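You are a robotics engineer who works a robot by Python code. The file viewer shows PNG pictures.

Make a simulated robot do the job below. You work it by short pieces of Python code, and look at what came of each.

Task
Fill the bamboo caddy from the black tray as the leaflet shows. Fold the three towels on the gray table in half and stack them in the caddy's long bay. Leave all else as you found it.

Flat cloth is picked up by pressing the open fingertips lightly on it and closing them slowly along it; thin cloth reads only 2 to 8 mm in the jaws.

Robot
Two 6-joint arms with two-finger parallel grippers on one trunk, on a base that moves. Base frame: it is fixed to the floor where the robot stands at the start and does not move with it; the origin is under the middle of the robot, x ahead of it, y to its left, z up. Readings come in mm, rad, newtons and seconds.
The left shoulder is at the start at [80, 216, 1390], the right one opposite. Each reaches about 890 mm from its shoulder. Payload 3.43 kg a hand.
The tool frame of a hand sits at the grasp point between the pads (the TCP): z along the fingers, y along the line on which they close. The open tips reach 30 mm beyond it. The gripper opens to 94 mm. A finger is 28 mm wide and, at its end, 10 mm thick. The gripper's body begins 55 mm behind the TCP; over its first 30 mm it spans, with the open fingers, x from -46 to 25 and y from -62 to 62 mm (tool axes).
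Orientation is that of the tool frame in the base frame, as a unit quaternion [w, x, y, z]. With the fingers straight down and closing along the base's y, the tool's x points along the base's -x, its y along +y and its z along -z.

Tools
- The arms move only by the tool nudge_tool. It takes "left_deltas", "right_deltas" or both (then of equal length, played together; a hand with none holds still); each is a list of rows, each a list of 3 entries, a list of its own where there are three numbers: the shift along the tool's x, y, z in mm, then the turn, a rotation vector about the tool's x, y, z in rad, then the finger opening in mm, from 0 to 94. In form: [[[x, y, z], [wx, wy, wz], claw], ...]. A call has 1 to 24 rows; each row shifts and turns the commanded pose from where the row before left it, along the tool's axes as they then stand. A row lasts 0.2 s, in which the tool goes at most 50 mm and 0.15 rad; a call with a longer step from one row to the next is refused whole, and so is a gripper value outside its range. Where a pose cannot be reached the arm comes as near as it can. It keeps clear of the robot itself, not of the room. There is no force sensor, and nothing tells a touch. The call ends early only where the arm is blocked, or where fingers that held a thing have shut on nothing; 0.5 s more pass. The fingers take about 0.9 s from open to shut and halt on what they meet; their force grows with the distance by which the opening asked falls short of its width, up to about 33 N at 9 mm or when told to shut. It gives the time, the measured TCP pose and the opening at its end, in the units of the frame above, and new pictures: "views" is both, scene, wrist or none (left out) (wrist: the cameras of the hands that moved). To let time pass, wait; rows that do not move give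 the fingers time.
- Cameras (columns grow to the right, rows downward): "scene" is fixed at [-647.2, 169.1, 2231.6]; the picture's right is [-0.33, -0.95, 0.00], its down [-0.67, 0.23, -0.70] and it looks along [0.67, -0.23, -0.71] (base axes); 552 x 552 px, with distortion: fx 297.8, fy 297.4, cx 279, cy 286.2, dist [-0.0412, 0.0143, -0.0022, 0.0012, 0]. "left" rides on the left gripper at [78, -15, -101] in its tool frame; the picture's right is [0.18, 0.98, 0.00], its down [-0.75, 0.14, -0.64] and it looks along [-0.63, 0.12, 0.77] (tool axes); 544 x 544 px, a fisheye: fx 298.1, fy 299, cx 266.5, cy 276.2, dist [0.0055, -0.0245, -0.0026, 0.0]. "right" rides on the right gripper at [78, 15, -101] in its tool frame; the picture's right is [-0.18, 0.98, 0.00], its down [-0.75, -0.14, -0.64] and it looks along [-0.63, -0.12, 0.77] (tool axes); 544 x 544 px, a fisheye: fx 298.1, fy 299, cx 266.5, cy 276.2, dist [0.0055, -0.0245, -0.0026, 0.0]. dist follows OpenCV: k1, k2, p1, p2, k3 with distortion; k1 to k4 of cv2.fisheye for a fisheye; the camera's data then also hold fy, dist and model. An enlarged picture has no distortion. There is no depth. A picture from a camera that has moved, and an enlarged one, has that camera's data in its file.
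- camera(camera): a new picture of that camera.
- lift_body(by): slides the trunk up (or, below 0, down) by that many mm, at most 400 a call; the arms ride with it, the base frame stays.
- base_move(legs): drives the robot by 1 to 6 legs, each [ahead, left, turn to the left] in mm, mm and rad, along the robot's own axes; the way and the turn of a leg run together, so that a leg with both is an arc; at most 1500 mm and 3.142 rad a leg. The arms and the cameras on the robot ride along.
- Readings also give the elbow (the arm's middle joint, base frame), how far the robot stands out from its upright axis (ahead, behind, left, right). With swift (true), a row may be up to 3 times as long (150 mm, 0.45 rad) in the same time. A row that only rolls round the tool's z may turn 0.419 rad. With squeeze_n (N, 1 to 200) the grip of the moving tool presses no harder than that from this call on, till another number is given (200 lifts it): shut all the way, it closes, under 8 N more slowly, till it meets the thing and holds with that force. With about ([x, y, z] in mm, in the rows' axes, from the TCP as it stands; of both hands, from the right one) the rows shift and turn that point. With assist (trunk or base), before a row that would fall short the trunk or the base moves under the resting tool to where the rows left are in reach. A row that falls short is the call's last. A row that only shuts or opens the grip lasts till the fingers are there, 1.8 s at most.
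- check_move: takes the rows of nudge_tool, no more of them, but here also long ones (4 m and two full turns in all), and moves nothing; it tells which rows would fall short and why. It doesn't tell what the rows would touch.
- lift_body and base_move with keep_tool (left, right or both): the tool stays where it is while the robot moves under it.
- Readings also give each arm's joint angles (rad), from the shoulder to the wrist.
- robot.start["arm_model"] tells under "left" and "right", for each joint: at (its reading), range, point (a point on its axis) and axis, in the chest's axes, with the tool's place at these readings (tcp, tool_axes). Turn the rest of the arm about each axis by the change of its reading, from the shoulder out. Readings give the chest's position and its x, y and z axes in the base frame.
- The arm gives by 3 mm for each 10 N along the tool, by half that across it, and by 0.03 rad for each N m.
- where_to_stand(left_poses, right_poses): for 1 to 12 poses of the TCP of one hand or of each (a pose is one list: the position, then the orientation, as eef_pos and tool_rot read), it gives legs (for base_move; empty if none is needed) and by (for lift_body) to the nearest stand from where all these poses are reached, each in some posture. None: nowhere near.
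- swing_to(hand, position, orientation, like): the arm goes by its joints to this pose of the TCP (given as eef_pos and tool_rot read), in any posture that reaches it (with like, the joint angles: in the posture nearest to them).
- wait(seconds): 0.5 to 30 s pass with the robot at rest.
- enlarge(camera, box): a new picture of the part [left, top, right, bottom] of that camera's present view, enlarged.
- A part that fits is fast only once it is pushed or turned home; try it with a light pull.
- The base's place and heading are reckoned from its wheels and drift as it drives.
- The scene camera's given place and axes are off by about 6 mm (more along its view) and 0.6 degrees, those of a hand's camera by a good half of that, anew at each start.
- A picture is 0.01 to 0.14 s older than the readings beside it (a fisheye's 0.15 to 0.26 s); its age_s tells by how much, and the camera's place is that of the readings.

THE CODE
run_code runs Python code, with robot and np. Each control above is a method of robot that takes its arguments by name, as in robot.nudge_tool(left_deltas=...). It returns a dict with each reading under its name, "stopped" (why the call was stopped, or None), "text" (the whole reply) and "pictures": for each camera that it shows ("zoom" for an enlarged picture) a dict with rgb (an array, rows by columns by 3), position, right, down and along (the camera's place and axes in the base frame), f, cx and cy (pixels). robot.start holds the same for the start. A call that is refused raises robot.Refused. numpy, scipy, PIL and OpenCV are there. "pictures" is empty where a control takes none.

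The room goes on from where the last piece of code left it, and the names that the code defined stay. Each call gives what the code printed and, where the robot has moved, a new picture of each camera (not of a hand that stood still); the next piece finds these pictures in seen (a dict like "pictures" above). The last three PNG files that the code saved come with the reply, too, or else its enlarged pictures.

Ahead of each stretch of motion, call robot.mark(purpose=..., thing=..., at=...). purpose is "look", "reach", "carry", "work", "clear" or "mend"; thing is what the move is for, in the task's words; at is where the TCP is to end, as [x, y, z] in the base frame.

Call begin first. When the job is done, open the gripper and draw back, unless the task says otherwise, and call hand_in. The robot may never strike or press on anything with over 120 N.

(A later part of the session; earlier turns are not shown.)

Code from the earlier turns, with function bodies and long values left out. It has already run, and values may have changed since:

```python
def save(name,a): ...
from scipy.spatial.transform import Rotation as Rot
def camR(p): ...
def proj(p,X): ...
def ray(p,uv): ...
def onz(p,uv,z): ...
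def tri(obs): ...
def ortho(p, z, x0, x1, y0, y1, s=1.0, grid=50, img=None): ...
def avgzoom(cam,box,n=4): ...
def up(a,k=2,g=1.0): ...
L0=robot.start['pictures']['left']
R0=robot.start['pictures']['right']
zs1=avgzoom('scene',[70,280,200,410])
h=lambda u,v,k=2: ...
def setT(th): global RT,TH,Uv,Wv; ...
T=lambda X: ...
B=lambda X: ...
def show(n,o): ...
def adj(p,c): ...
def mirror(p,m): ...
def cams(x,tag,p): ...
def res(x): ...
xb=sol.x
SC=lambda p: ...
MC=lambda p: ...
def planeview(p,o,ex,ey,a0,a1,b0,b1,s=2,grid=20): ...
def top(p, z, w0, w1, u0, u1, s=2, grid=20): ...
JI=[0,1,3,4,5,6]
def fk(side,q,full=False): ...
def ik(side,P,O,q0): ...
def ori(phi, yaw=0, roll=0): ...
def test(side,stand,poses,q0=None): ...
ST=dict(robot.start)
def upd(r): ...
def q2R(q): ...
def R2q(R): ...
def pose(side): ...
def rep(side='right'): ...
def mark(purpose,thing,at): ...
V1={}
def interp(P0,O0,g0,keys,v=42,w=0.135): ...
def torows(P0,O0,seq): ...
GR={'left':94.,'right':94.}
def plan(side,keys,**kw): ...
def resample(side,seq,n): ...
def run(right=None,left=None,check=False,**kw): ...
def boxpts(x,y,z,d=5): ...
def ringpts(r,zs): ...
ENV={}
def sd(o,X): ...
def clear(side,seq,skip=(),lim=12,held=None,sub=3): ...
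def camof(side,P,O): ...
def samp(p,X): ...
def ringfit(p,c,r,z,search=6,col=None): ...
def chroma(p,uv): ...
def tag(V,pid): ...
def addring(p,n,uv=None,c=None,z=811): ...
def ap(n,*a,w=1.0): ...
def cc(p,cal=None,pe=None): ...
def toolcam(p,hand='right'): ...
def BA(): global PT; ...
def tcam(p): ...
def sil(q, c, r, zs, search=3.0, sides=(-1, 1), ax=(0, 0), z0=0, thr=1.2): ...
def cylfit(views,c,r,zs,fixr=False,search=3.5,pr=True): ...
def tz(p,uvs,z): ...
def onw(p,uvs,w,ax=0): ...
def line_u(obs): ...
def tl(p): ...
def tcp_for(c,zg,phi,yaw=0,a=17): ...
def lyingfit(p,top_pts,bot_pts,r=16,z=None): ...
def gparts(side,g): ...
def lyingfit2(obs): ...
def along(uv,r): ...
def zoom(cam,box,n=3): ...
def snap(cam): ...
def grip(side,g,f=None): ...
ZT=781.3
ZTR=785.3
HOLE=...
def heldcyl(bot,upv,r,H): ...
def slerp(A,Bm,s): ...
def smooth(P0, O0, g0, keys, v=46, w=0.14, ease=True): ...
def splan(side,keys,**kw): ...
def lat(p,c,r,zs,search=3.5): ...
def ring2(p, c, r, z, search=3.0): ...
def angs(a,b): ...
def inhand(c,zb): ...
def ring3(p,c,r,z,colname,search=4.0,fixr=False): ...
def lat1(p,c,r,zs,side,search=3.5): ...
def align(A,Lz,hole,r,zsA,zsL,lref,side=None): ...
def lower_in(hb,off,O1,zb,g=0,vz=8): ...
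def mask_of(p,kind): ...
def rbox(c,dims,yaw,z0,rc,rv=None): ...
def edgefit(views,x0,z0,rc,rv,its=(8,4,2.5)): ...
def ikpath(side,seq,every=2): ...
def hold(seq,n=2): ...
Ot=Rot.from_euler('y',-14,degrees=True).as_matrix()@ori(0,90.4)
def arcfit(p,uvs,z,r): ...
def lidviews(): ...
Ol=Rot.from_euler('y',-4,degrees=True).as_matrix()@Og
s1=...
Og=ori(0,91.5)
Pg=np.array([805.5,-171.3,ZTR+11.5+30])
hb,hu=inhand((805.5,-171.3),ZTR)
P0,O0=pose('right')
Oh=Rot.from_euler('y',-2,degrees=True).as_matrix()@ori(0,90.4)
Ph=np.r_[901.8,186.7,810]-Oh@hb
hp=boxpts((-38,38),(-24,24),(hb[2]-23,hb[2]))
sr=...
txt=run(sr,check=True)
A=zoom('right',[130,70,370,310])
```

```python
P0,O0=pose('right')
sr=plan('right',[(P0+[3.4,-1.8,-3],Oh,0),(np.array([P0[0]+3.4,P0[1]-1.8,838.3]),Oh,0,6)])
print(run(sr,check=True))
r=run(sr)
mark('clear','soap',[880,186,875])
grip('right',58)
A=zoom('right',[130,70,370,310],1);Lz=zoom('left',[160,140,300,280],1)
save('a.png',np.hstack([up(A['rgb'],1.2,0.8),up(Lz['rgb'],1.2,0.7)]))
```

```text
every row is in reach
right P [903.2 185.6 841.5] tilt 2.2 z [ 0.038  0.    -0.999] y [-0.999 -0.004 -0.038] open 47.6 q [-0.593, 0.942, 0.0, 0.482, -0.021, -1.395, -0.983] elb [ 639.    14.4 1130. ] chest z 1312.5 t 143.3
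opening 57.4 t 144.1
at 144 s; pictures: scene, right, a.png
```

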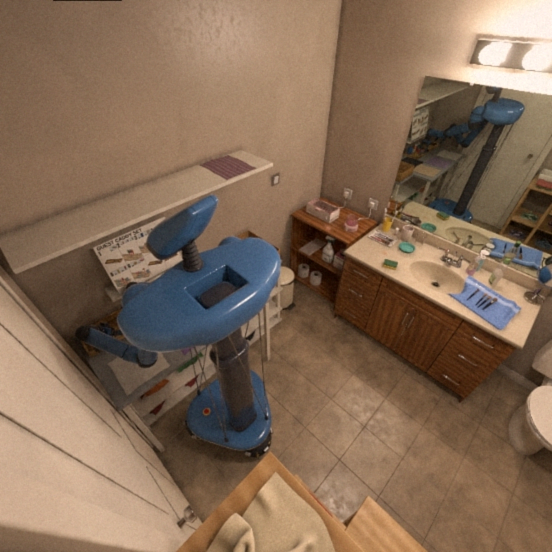

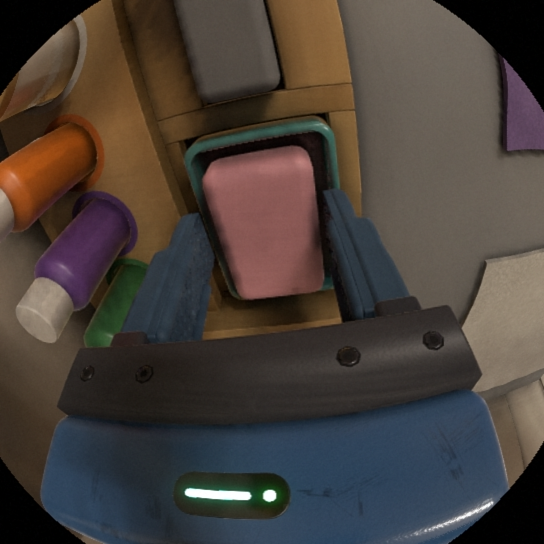

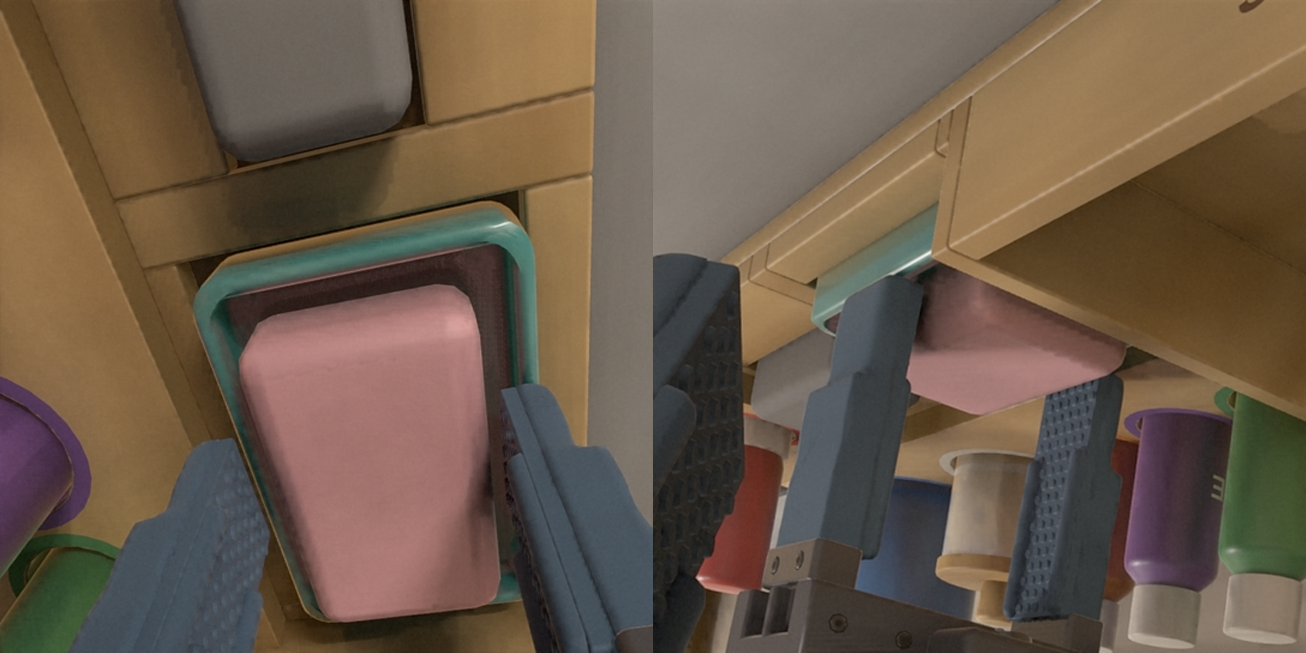

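```python
ENV['soap']=('box',(879,149,791),(928,225,815))
def mosaic(ps,z,w0,w1,u0,u1,s,grid=50):
    return [top(p,z,w0,w1,u0,u1,s,grid) for p in ps]
def shiftcam(q,d):
    q=dict(q); q['position']=q['position']+B(d); return q
dold=np.array([8,6.5,-4.0])
L0['hand']='left';R0['hand']='right'
a=top(shiftcam(SC(zs1),dold),785,450,1080,200,640,1.5,50)
b=top(cc(V1['l']),785,450,1080,200,640,1.5,50)
save('a.png',np.hstack([a,b]))
c1=top(shiftcam(adj(L0,xb[6:12]),dold),785,450,800,-150,250,1.8,50); c2=top(shiftcam(adj(R0,xb[12:18]),dold),785,450,800,-480,-80,1.8,50)
save('b.png',np.hstack([c1,c2]))
Lb=zoom('left',[330,0,544,280]); Lw=snap('left')
save('c.png',np.hstack([top(cc(V1['l']),823,800,1080,200,640,1.6,20),top(cc(Lw),823,800,1080,200,640,1.6,20)]))
```

```text
at 144 s; pictures: a.png, b.png, c.png
```

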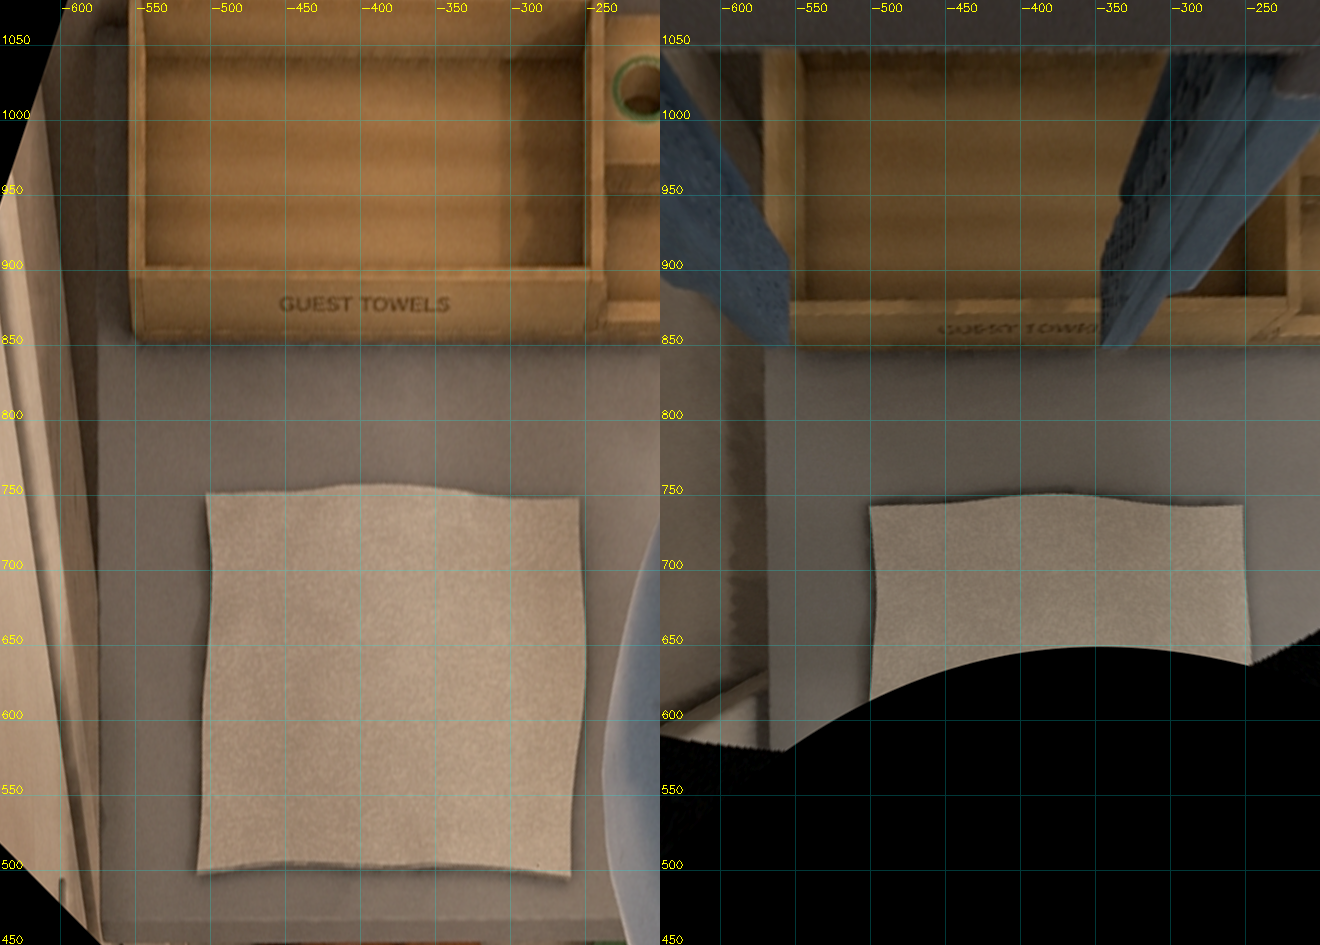

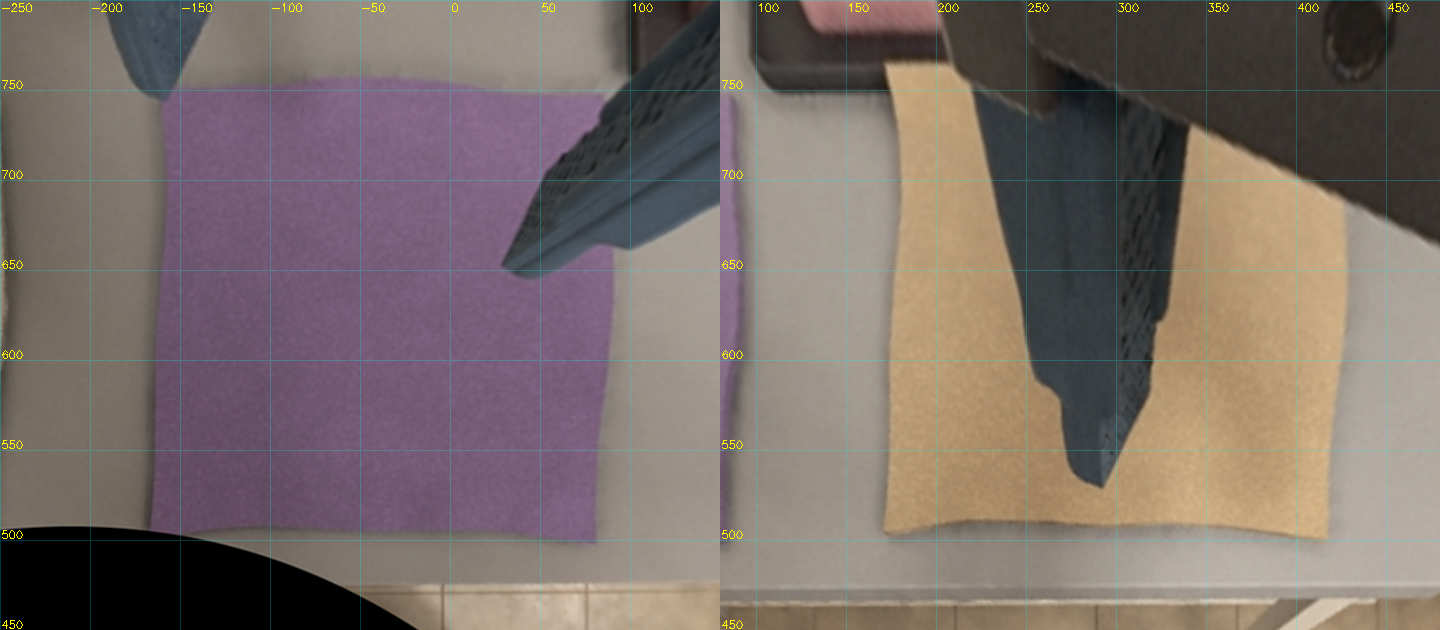

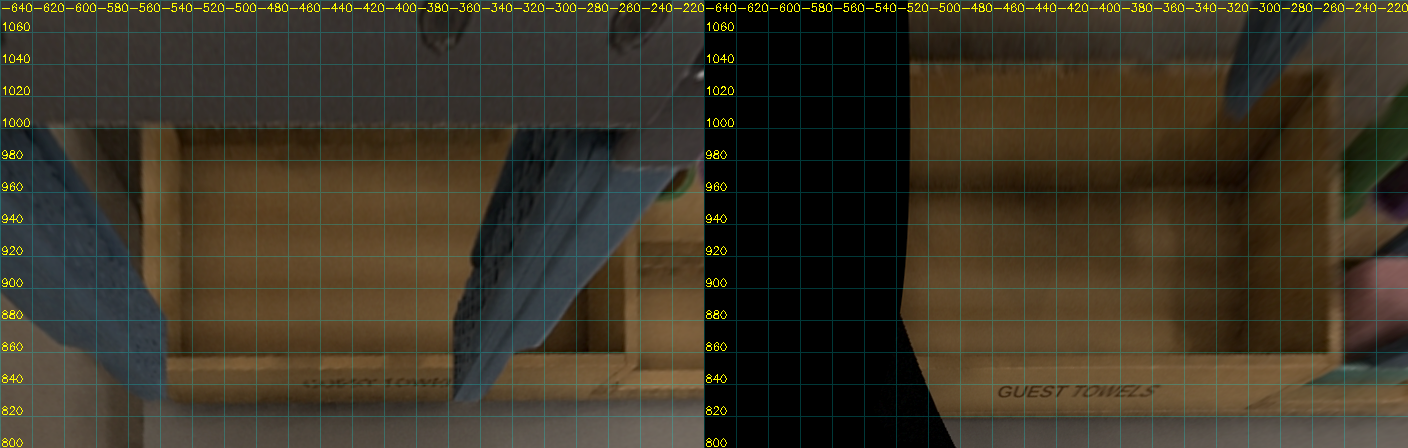

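```python
def tw(side,w,u,z,tau,hs=62,yaw=0):
    s=1 if side=='left' else -1
    Rz=Rot.from_euler('z',yaw,degrees=True).as_matrix()
    O=Rz@Rot.from_euler('y',-tau,degrees=True).as_matrix()@ori(0,-90*s)
    return np.array([w,u,z])+Rz@np.array([0,s*hs,0])-30*O[:,2],O
def tt(stand,keys):
    for side in('right','left'):
        q0=[0,0.3,0,1.6,0,-1.6,-1.57]
        c=np.array(stand,float)
        for k in keys:
            P,O=tw(side,*k); q,e=ik(side,P-c,O,q0); print(side[0],k,round(e,1),np.round(q[JI],2),np.round(fk(side,q,True)[2][3]+c))
for H in(1350,):
    print('tan'); tt((280,-170,H),[(632,-298,835,0),(632,-298,783,0),(640,-298,880,12),(720,-298,945,40)])
    print('now'); tt((298,57,H),[(650,-71,860,10)])
    print('left stand'); tt((285,225,H),[(629,38,830,0),(629,38,783,0),(640,38,880,12),(626,378,830,0),(626,378,783,0),(640,378,880,12),(760,400,960,45),(985,400,960,55),(985,400,905,55),(900,400,805,25)])
for k in[(985,401,965,55),(985,401,905,55),(945,401,855,42),(900,401,805,25)]:
    for side in('right','left'): clear(side,[(*tw(side,*k),8)],lim=30)
```

```text
tan
r (632, -298, 835, 0) 0.0 [-0.09 -0.2   2.15  0.   -1.95 -1.48] [ 324. -389.  988.]
r (632, -298, 783, 0) 0.0 [-0.09 -0.23  2.    0.   -1.78 -1.48] [ 315. -390.  989.]
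r (640, -298, 880, 12) 0.0 [-0.11 -0.28  2.34 -0.02 -1.86 -1.47] [ 296. -393.  992.]
r (720, -298, 945, 40) 0.0 [-0.12 -0.33  2.43 -0.08 -1.41 -1.46] [ 279. -396.  995.]
l (632, -298, 835, 0) 0.0 [-0.8   0.12  1.8   0.   -1.92 -0.77] [416. -13. 995.]
l (632, -298, 783, 0) 0.0 [-0.8   0.1   1.66  0.   -1.76 -0.77] [410.  -7. 993.]
l (640, -298, 880, 12) 0.0 [-0.88  0.08  1.98 -0.17 -1.92 -0.76] [402.  -6. 992.]
l (720, -298, 945, 40) 0.0 [-0.93  0.07  2.05 -0.54 -1.64 -0.81] [396.  -3. 991.]
now
r (650, -71, 860, 10) 0.0 [-0.11 -0.3   2.3  -0.02 -1.83 -1.47] [ 307. -166.  993.]
l (650, -71, 860, 10) 0.0 [-0.88  0.07  1.94 -0.14 -1.89 -0.74] [416. 225. 991.]
left stand
r (629, 38, 830, 0) 0.0 [ 0.13 -0.22  2.15 -0.   -1.93 -1.7 ] [321.  15. 989.]
r (629, 38, 783, 0) 0.0 [ 0.13 -0.25  2.02 -0.   -1.78 -1.7 ] [313.  16. 990.]
r (640, 38, 880, 12) 0.0 [ 0.15 -0.29  2.35  0.03 -1.86 -1.71] [297.  19. 992.]
r (626, 378, 830, 0) 0.0 [-0.87  0.15  1.75  0.   -1.9  -0.71] [423.  78. 997.]
r (626, 378, 783, 0) 0.0 [-0.87  0.13  1.63  0.   -1.76 -0.71] [419.  73. 996.]
r (640, 378, 880, 12) 0.0 [-0.93  0.13  1.93 -0.18 -1.92 -0.71] [414.  76. 995.]
r (760, 400, 960, 45) 0.0 [-0.96  0.19  1.89 -0.62 -1.57 -0.78] [ 425.   96. 1002.]
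r (985, 400, 960, 55) 0.0 [-0.66  0.55  1.24 -0.62 -1.04 -0.81] [ 540.  144. 1061.]
r (985, 400, 905, 55) 0.0 [-0.66  0.55  1.07 -0.69 -0.9  -0.68] [ 539.  144. 1060.]
r (900, 400, 805, 25) 0.0 [-0.65  0.58  0.95 -0.28 -1.19 -0.87] [ 548.  148. 1068.]
l (629, 38, 830, 0) 0.0 [-0.91  0.23  1.65  0.   -1.87 -0.66] [ 436.  348. 1005.]
l (629, 38, 783, 0) 0.0 [-0.91  0.21  1.52  0.   -1.73 -0.66] [ 433.  352. 1004.]
l (640, 38, 880, 12) 0.0 [-0.98  0.2   1.83 -0.18 -1.91 -0.66] [ 424.  351. 1002.]
l (626, 378, 830, 0) 0.0 [-0.   -0.24  2.16  0.   -1.93 -1.57] [315. 441. 989.]
l (626, 378, 783, 0) 0.0 [-0.   -0.26  2.03  0.   -1.77 -1.57] [308. 441. 990.]
l (640, 378, 880, 12) 0.0 [-0.   -0.3   2.36 -0.   -1.85 -1.57] [294. 441. 993.]
l (760, 400, 960, 45) 0.0 [ 0.09 -0.27  2.39  0.07 -1.34 -1.65] [305. 435. 991.]
l (985, 400, 960, 55) 0.0 [ 0.05  0.24  1.73  0.05 -1.01 -1.63] [ 486.  447. 1007.]
l (985, 400, 905, 55) 0.0 [ 0.05  0.21  1.59  0.05 -0.84 -1.64] [ 475.  446. 1003.]
l (900, 400, 805, 25) 0.0 [ 0.05  0.23  1.5   0.02 -1.29 -1.62] [ 482.  446. 1005.]
  clearance: [(24.7, ('body', 'ledge'), 0.0), (25.0, ('fing', 'ledge'), 0.0)]
  clearance: [(23.0, ('cam', 'side'), 0.0)]
  clearance: [(14.0, ('body', 'ledge'), 0.0)]
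  clearance: [(23.0, ('cam', 'side'), 0.0)]
  clearance: [(24.1, ('body', 'ledge'), 0.0)]
  clearance: [(23.0, ('cam', 'side'), 0.0)]
  clearance: [(9.7, ('fing', 'bayF'), 0.0), (17.6, ('fing', 'table'), 0.0)]
  clearance: [(9.7, ('fing', 'bayF'), 0.0), (17.6, ('fing', 'table'), 0.0), (23.0, ('cam', 'side'), 0.0)]
at 144 s; pictures: none, as the robot has not moved
```

```python
ENV['tan']=('box',(740,-422,ZT),(760,-175,796))
Pr0,Or0=pose('right');Pl0,Ol0=pose('left')
Pr,Or=tw('right',650,-71,815,14);Pl,Ol=tw('left',650,-71,815,14)
sr=plan('right',[(Pr0+[-1,0,22],Or0,58,12)])
sr+=smooth(*sr[-1],[((830,150,885),slerp(Or0,Or,0.7),56),((700,-70,868),Or,52),(Pr,Or,50)])
sl=[(Pl0,Ol0,94)]*2+smooth(Pl0,Ol0,94,[((745,300,905),slerp(Ol0,Ol,0.4),80),((670,80,870),slerp(Ol0,Ol,0.9),58),(Pl,Ol,50)])
print(len(sr),len(sl))
n=max(len(sr),len(sl)); sr=sr+[sr[-1]]*(n-len(sr)); sl=sl+[sl[-1]]*(n-len(sl))
clear('right',sr,lim=20);clear('left',sl,lim=20);ikpath('right',sr);ikpath('left',sl)
from scipy.spatial import cKDTree
def mutual(sr,sl):
    o=[]
    for (a,A_,g),(b,B_,g2) in zip(sr,sl):
        X=np.vstack(list(gparts('right',g).values()))@A_.T+a; Y=np.vstack(list(gparts('left',g2).values()))@B_.T+b
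        o.append(cKDTree(X).query(Y)[0].min())
    print('hands apart',np.round(min(o),1),int(np.argmin(o)))
mutual(sr,sl); print(run(sr,sl,check=True))
```

```text
13 14
  clearance: [(5.7, ('body', 'ledge'), 2.0), (5.9, ('wrist', 'ledge'), 0.7), (7.5, ('fing', 'soap'), 0.0), (14.3, ('wrist', 'leaf'), 0.0), (14.4, ('fing', 'dish'), 0.0), (15.8, ('fing', 'deck'), 0.0)]
  clearance: []
q min [-0.62 -0.35  0.56 -0.11 -1.86 -1.45] max [-0.13  0.92  2.3  -0.02 -1.45 -0.98] err 0.0 elbow min z 949
q min [-0.91 -0.14  1.76 -0.2  -1.92 -1.35] max [ 0.57  0.25  2.24  0.78 -1.81 -0.72] err 0.0 elbow min z 948
hands apart 32.0 13
every row is in reach
at 144 s; pictures: scene
```

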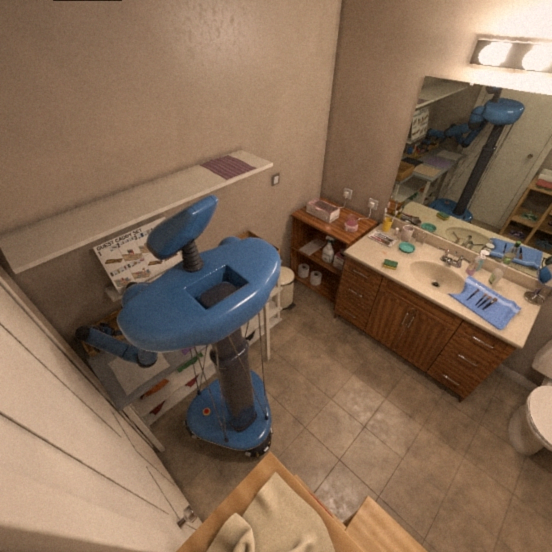

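```python
sr=plan('right',[(Pr0+[-1,0,16],Or0,58,9)])
sr+=smooth(*sr[-1],[((845,165,866),slerp(Or0,Or,0.7),56),((700,-70,868),Or,52),(Pr,Or,50)])
n=max(len(sr),len(sl)); sr=sr+[sr[-1]]*(n-len(sr)); sl=sl+[sl[-1]]*(n-len(sl))
clear('right',sr,lim=20); mutual(sr,sl)
mark('reach','tan towel',tw('right',632,-298,783,0)[0])
r=run(sr,sl)
r=upd(robot.lift_body(by=38))
VP={'r':snap('right'),'l':snap('left')}
r=upd(robot.base_move(legs=[[-18,-227,0]])); rep('right');rep('left'); print(T([*ST['robot x, y, heading'][:2],0]),ST['robot x, y, heading'])
```

```text
clearance: [(5.4, ('fing', 'soap'), 0.0), (6.1, ('wrist', 'ledge'), 0.0), (11.4, ('fing', 'dish'), 0.0), (12.8, ('fing', 'deck'), 0.0), (14.1, ('body', 'ledge'), 2.0), (14.3, ('wrist', 'leaf'), 0.0)]
hands apart 32.0 13
right P [ 642.6 -133.2  842.5] tilt 14.1 z [ 0.244 -0.005 -0.97 ] y [-0.97   0.    -0.244] open 51.6 q [-0.138, -0.358, 0.0, 2.302, -0.038, -1.702, -1.445] elb [ 286.1 -172.9  960. ] chest z 1312.4 t 147.6
left P [642.3  -8.2 843.7] tilt 14.2 z [ 0.246  0.004 -0.969] y [ 0.969 -0.001  0.246] open 50.0 q [-0.915, 0.021, 0.0, 1.957, -0.204, -1.822, -0.719] elb [406.  234.8 951. ] chest z 1312.4 t 147.6
right P [ 625.  -356.4  880.6] tilt 14.1 z [ 0.243 -0.007 -0.97 ] y [-0.97  -0.    -0.243] open 51.6 q [-0.14, -0.356, 0.0, 2.3, -0.038, -1.702, -1.443] elb [ 268.3 -399.   998. ] chest z 1350.4 t 150.8
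left P [ 624.8 -231.9  881.7] tilt 14.2 z [ 0.245  0.001 -0.97 ] y [0.97  0.    0.245] open 50.0 q [-0.915, 0.021, 0.0, 1.957, -0.204, -1.822, -0.719] elb [388.1   8.7 989. ] chest z 1350.4 t 150.8
[ 281.8 -170.4    0. ] [328.0, -29.6, 0.455]
at 151 s; pictures: scene, right, left
```

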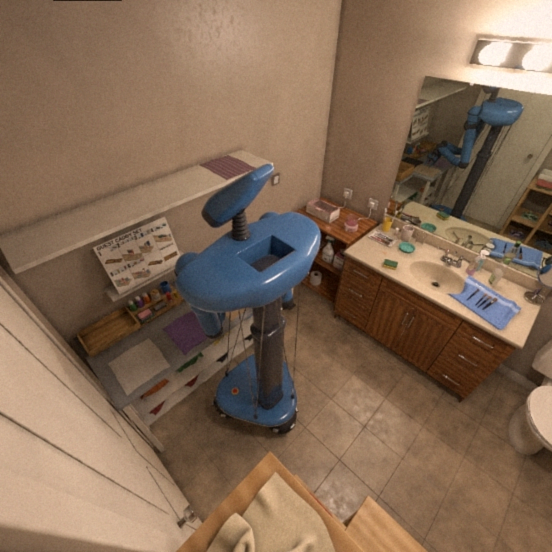

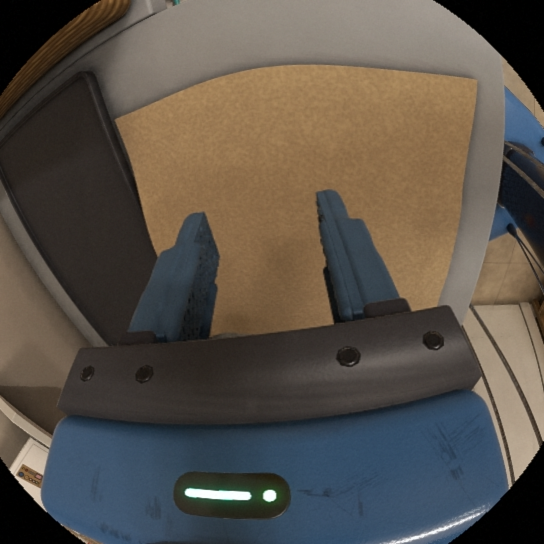

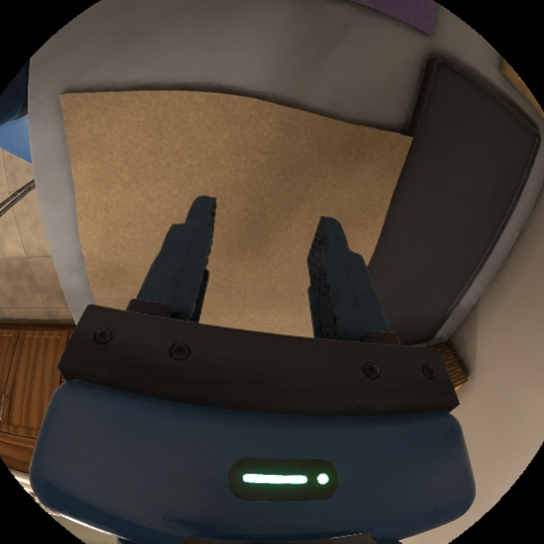

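```python
upd(robot.wait(seconds=0.5)); rep('right');rep('left')
def avgsnap(cam,n=3):
    ps=[snap(cam) for i in range(n)]; z=ps[-1]; z['rgb']=np.mean([p['rgb'] for p in ps],0).astype(np.uint8); return z
Ar=avgsnap('right');Al=avgsnap('left')
save('a.png',np.hstack([top(cc(Al),785.5,470,800,-460,-130,2,20),top(cc(Ar),785.5,470,800,-460,-130,2,20)]))
zc=avgzoom('scene',[105,265,197,357]);save('b.png',up(zc['rgb'],2,0.75))
save('c.png',np.hstack([top(cc(VP['l']),785.5,470,800,-130,200,1.6,20),top(cc(VP['r']),785.5,470,800,-130,200,1.6,20)]))
```

```text
right P [ 624.8 -357.5  880.4] tilt 14.1 z [ 0.244 -0.005 -0.97 ] y [-0.97   0.    -0.244] open 51.6 q [-0.14, -0.356, 0.0, 2.3, -0.038, -1.702, -1.443] elb [ 268.3 -399.   998. ] chest z 1350.4 t 151.3
left P [ 624.5 -233.1  881.8] tilt 14.2 z [ 0.245  0.001 -0.969] y [ 0.969 -0.001  0.245] open 50.0 q [-0.915, 0.021, 0.0, 1.957, -0.204, -1.822, -0.719] elb [388.1   8.7 989. ] chest z 1350.4 t 151.3
at 151 s; pictures: scene, a.png, b.png, c.png
```

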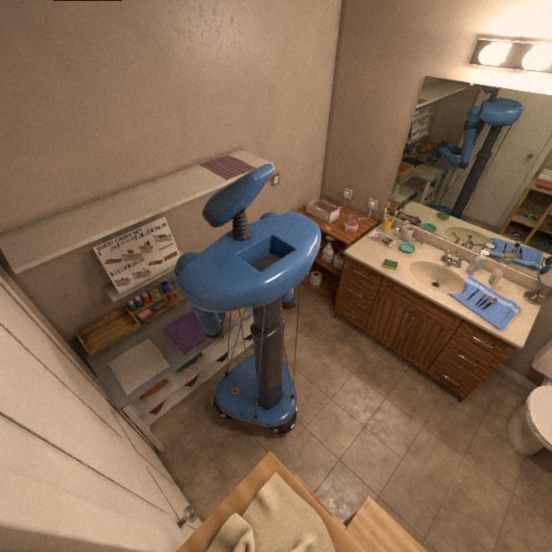

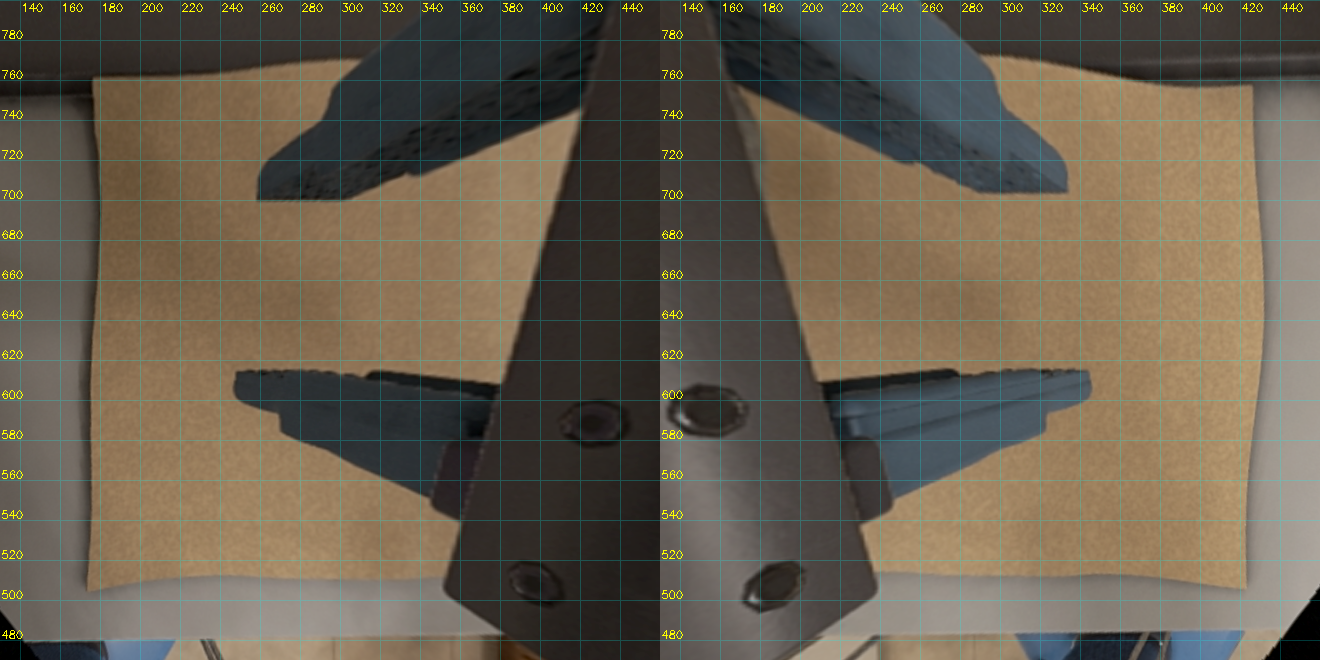

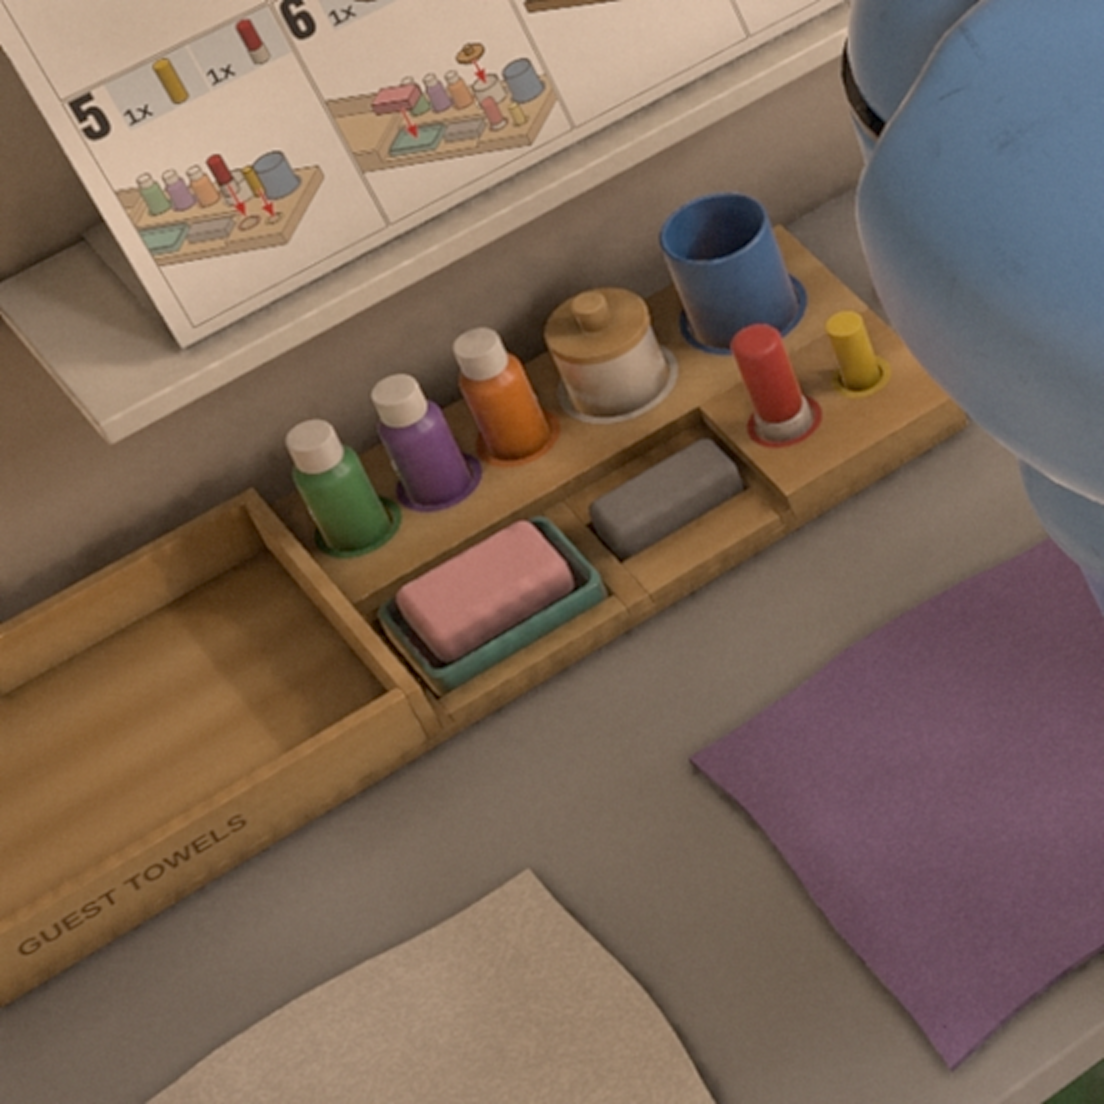

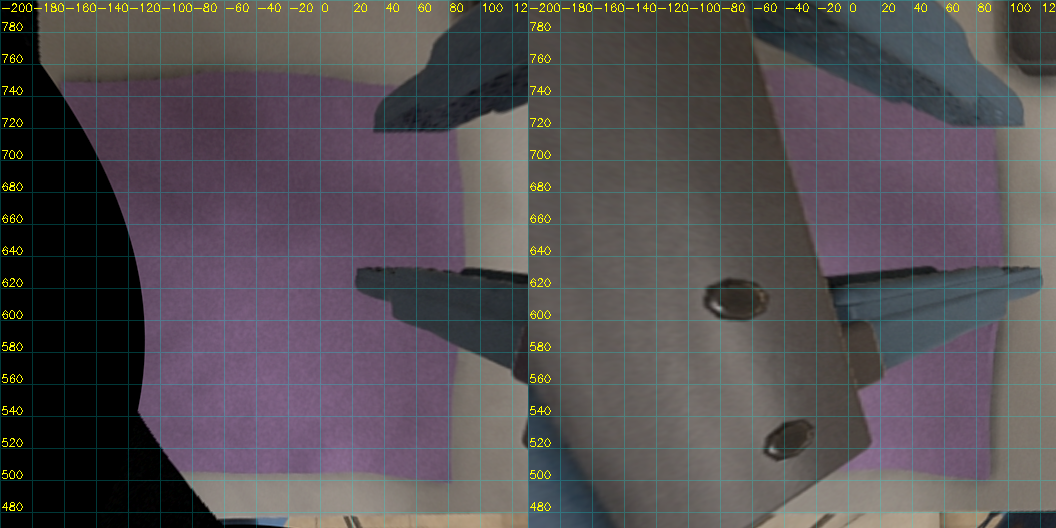

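```python
def two(keys,ease=True,**kw):
    out={}
    for side in('right','left'):
        ks=[(*tw(side,*k[:4]),k[4]) for k in keys]
        out[side]=splan(side,ks,**kw) if ease else plan(side,ks,**kw)
    n=max(len(v) for v in out.values())
    return [v if len(v)==n else resample(s,v,n) for s,v in out.items()]
def tips():
    for s in('right','left'):
        P,O=pose(s); print(s,'tip',np.round(P+30*O[:,2],1),'open',ST[s+'_opening'])
wc,uc=633,-302
sr,sl=two([(wc,uc,812,1,50),(wc,uc,792,0,50)],v=30)
def more(sr,sl,keys,**kw):
    a=interp(*sr[-1],[(*tw('right',*k[:4]),k[4],*k[5:]) for k in keys],**kw); b=interp(*sl[-1],[(*tw('left',*k[:4]),k[4],*k[5:]) for k in keys],**kw); n=min(len(a),len(b)); return sr+a[:n-1]+[a[-1]],sl+b[:n-1]+[b[-1]]
sr,sl=more(sr,sl,[(wc,uc,783,0,50,4.6)])
sr,sl=hold(sr),hold(sl)
print(run(sr,sl,check=True))
r=run(sr,sl); tips()
Zr=zoom('right',[170,150,380,290],2);Zl=zoom('left',[160,150,370,290],2)
save('a.png',np.hstack([up(Zl['rgb'],1.2,0.8),up(Zr['rgb'],1.2,0.8)]))
```

```text
every row is in reach
right P [ 633.1 -364.7  814.3] tilt 0.1 z [ 0.001 -0.002 -1.   ] y [-1.     0.002 -0.001] open 50.0 q [-0.084, -0.222, 0.0, 2.004, -0.002, -1.782, -1.491] elb [ 316. -390.  989.] chest z 1350.4 t 153.5
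left P [ 632.8 -240.6  814.3] tilt 0.3 z [ 0.002  0.004 -1.   ] y [ 1.    -0.     0.002] open 50.0 q [-0.808, 0.108, 0.0, 1.656, -0.003, -1.768, -0.761] elb [413.3 -10.2 994. ] chest z 1350.4 t 153.5
right tip [ 633.1 -364.8  784.3] open 50.0
left tip [ 632.8 -240.5  784.3] open 50.0
at 154 s; pictures: scene, right, left, a.png
```

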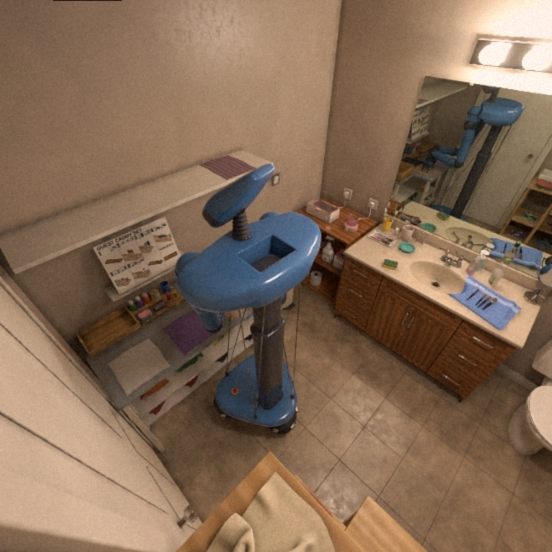

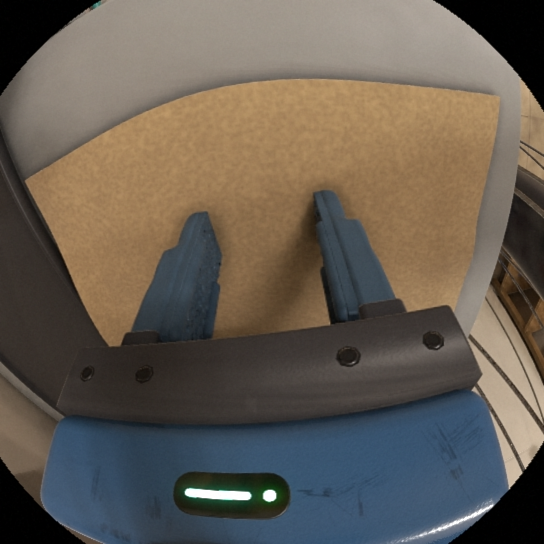

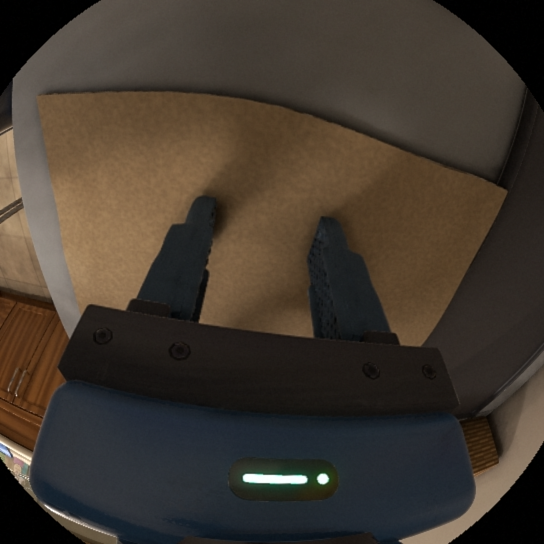

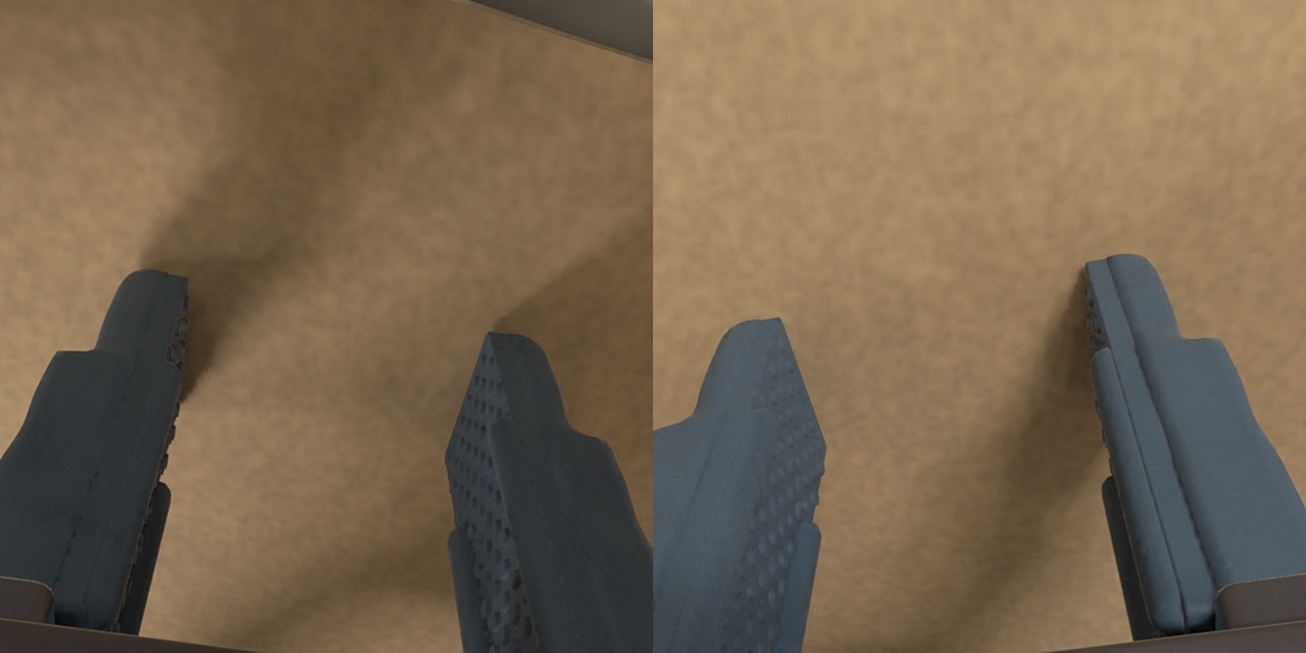

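```python
def both_rel(dz,g,n=1,**kw):
    rows=[[[0,0,float(dz)/n],[0,0,0],float(g)] for i in range(n)]
    r=upd(robot.nudge_tool(left_deltas=rows,right_deltas=rows,**kw)); GR['left']=GR['right']=g; return r
rows=[[[0,0,2.5],[0,0,0],50.],[[0,0,0],[0,0,0],50.],[[0,0,0],[0,0,0],50.]]
upd(robot.nudge_tool(left_deltas=rows,right_deltas=rows,squeeze_n=200)); tips()
Zr=zoom('right',[170,150,380,290],2);Zl=zoom('left',[160,150,370,290],2)
save('a.png',np.hstack([up(Zl['rgb'],1.2,0.8),up(Zr['rgb'],1.2,0.8)]))
```

```text
right tip [ 633.1 -364.8  783.8] open 50.0
left tip [ 632.7 -240.5  783.9] open 50.0
at 154 s; pictures: scene, a.png
```

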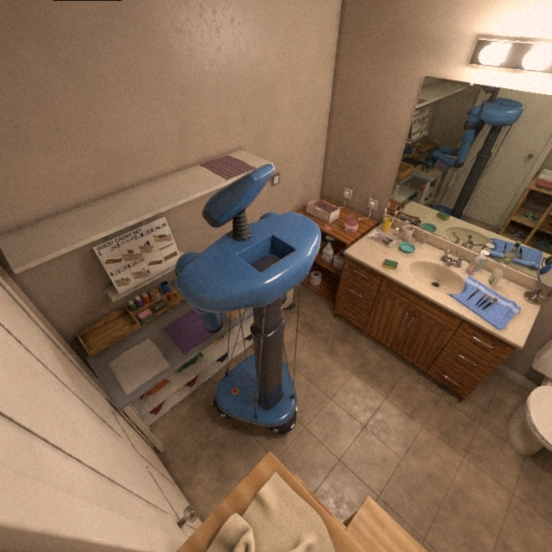

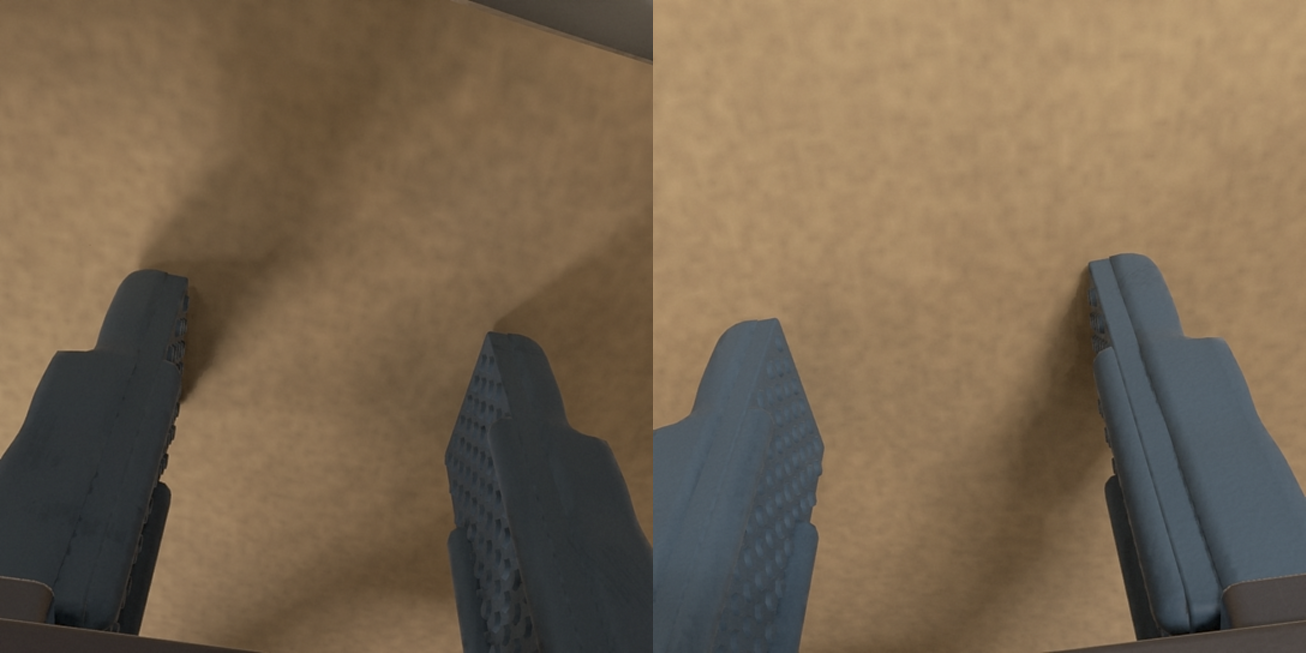

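```python
def slowclose(g0=50,step=4.5):
    gs=list(np.arange(g0-step,0,-step))+[0,0,0]
    rows=[[[0,0,0],[0,0,0],float(g)] for g in gs]
    r=upd(robot.nudge_tool(left_deltas=rows,right_deltas=rows)); GR['left']=GR['right']=0.; tips(); return r
mark('work','tan towel',tw('right',wc,uc,783,0)[0])
r=slowclose()
zm5=avgzoom('scene',[395,130,487,222],2); save('a.png',up(zm5['rgb'],1.5,0.8))
```

```text
right tip [ 633.9 -364.2  783.8] open 7.7
left tip [ 633.8 -241.1  783.8] open 4.6
at 164 s; pictures: scene, right, left, a.png
```

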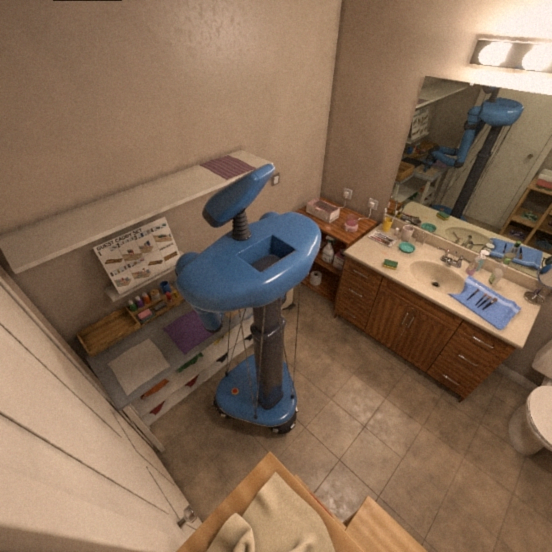

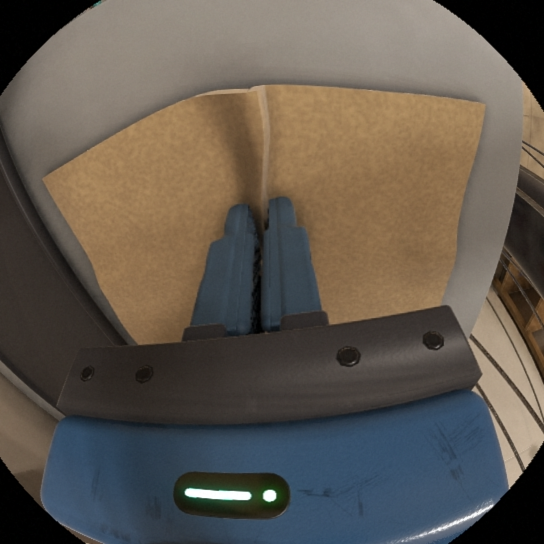

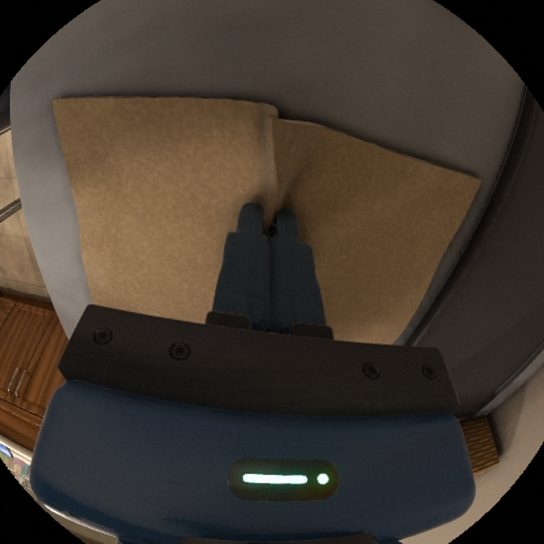

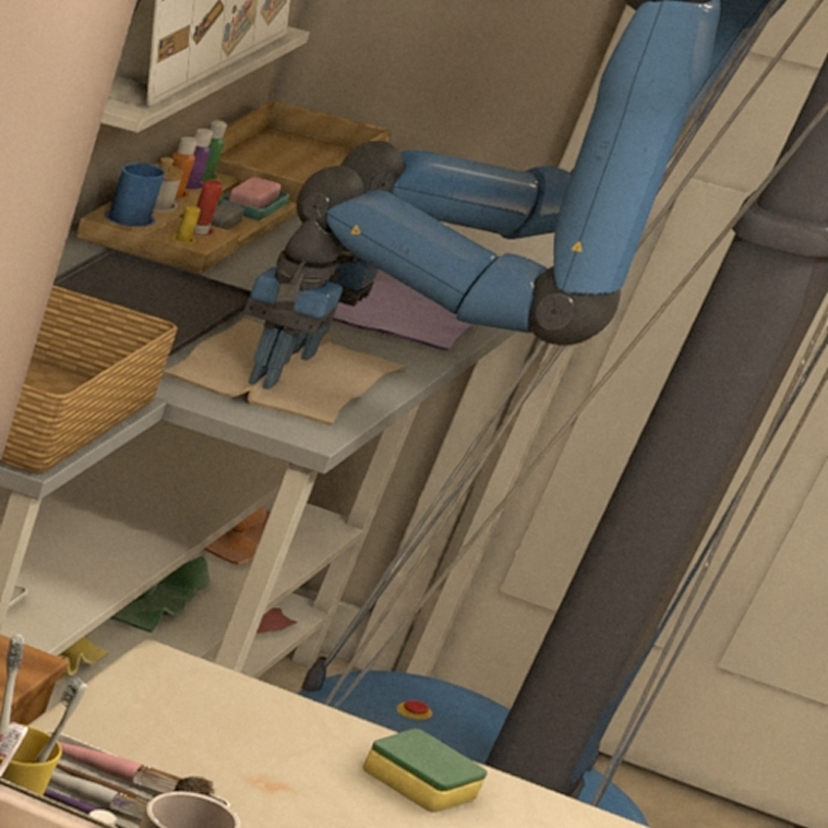

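```python
sr,sl=two([(wc,uc,835,0,0),(640,uc,890,13,0),(680,uc,935,28,0)],v=30,w=0.1)
print(len(sr),run(sr,sl,check=True))
r=run(hold(sr),hold(sl)); tips()
zm5=avgzoom('scene',[395,125,487,217],2); save('a.png',up(zm5['rgb'],2,0.8))
```

```text
9 every row is in reach
right P [ 666.2 -363.9  958.2] tilt 27.5 z [ 0.462  0.005 -0.887] y [-0.887 -0.    -0.462] open 6.2 q [-0.106, -0.298, 0.0, 2.463, -0.044, -1.686, -1.484] elb [ 288.8 -393.4  993. ] chest z 1350.4 t 166.6
left P [ 666.2 -239.5  957.7] tilt 27.6 z [ 0.463  0.004 -0.886] y [0.886 0.002 0.463] open 4.4 q [-0.932, 0.091, 0.0, 2.073, -0.398, -1.841, -0.805] elb [401.7 -11.2 993. ] chest z 1350.4 t 166.6
right tip [ 680.1 -363.7  931.6] open 6.2
left tip [ 680.1 -239.4  931.1] open 4.4
at 167 s; pictures: scene, right, left, a.png
```

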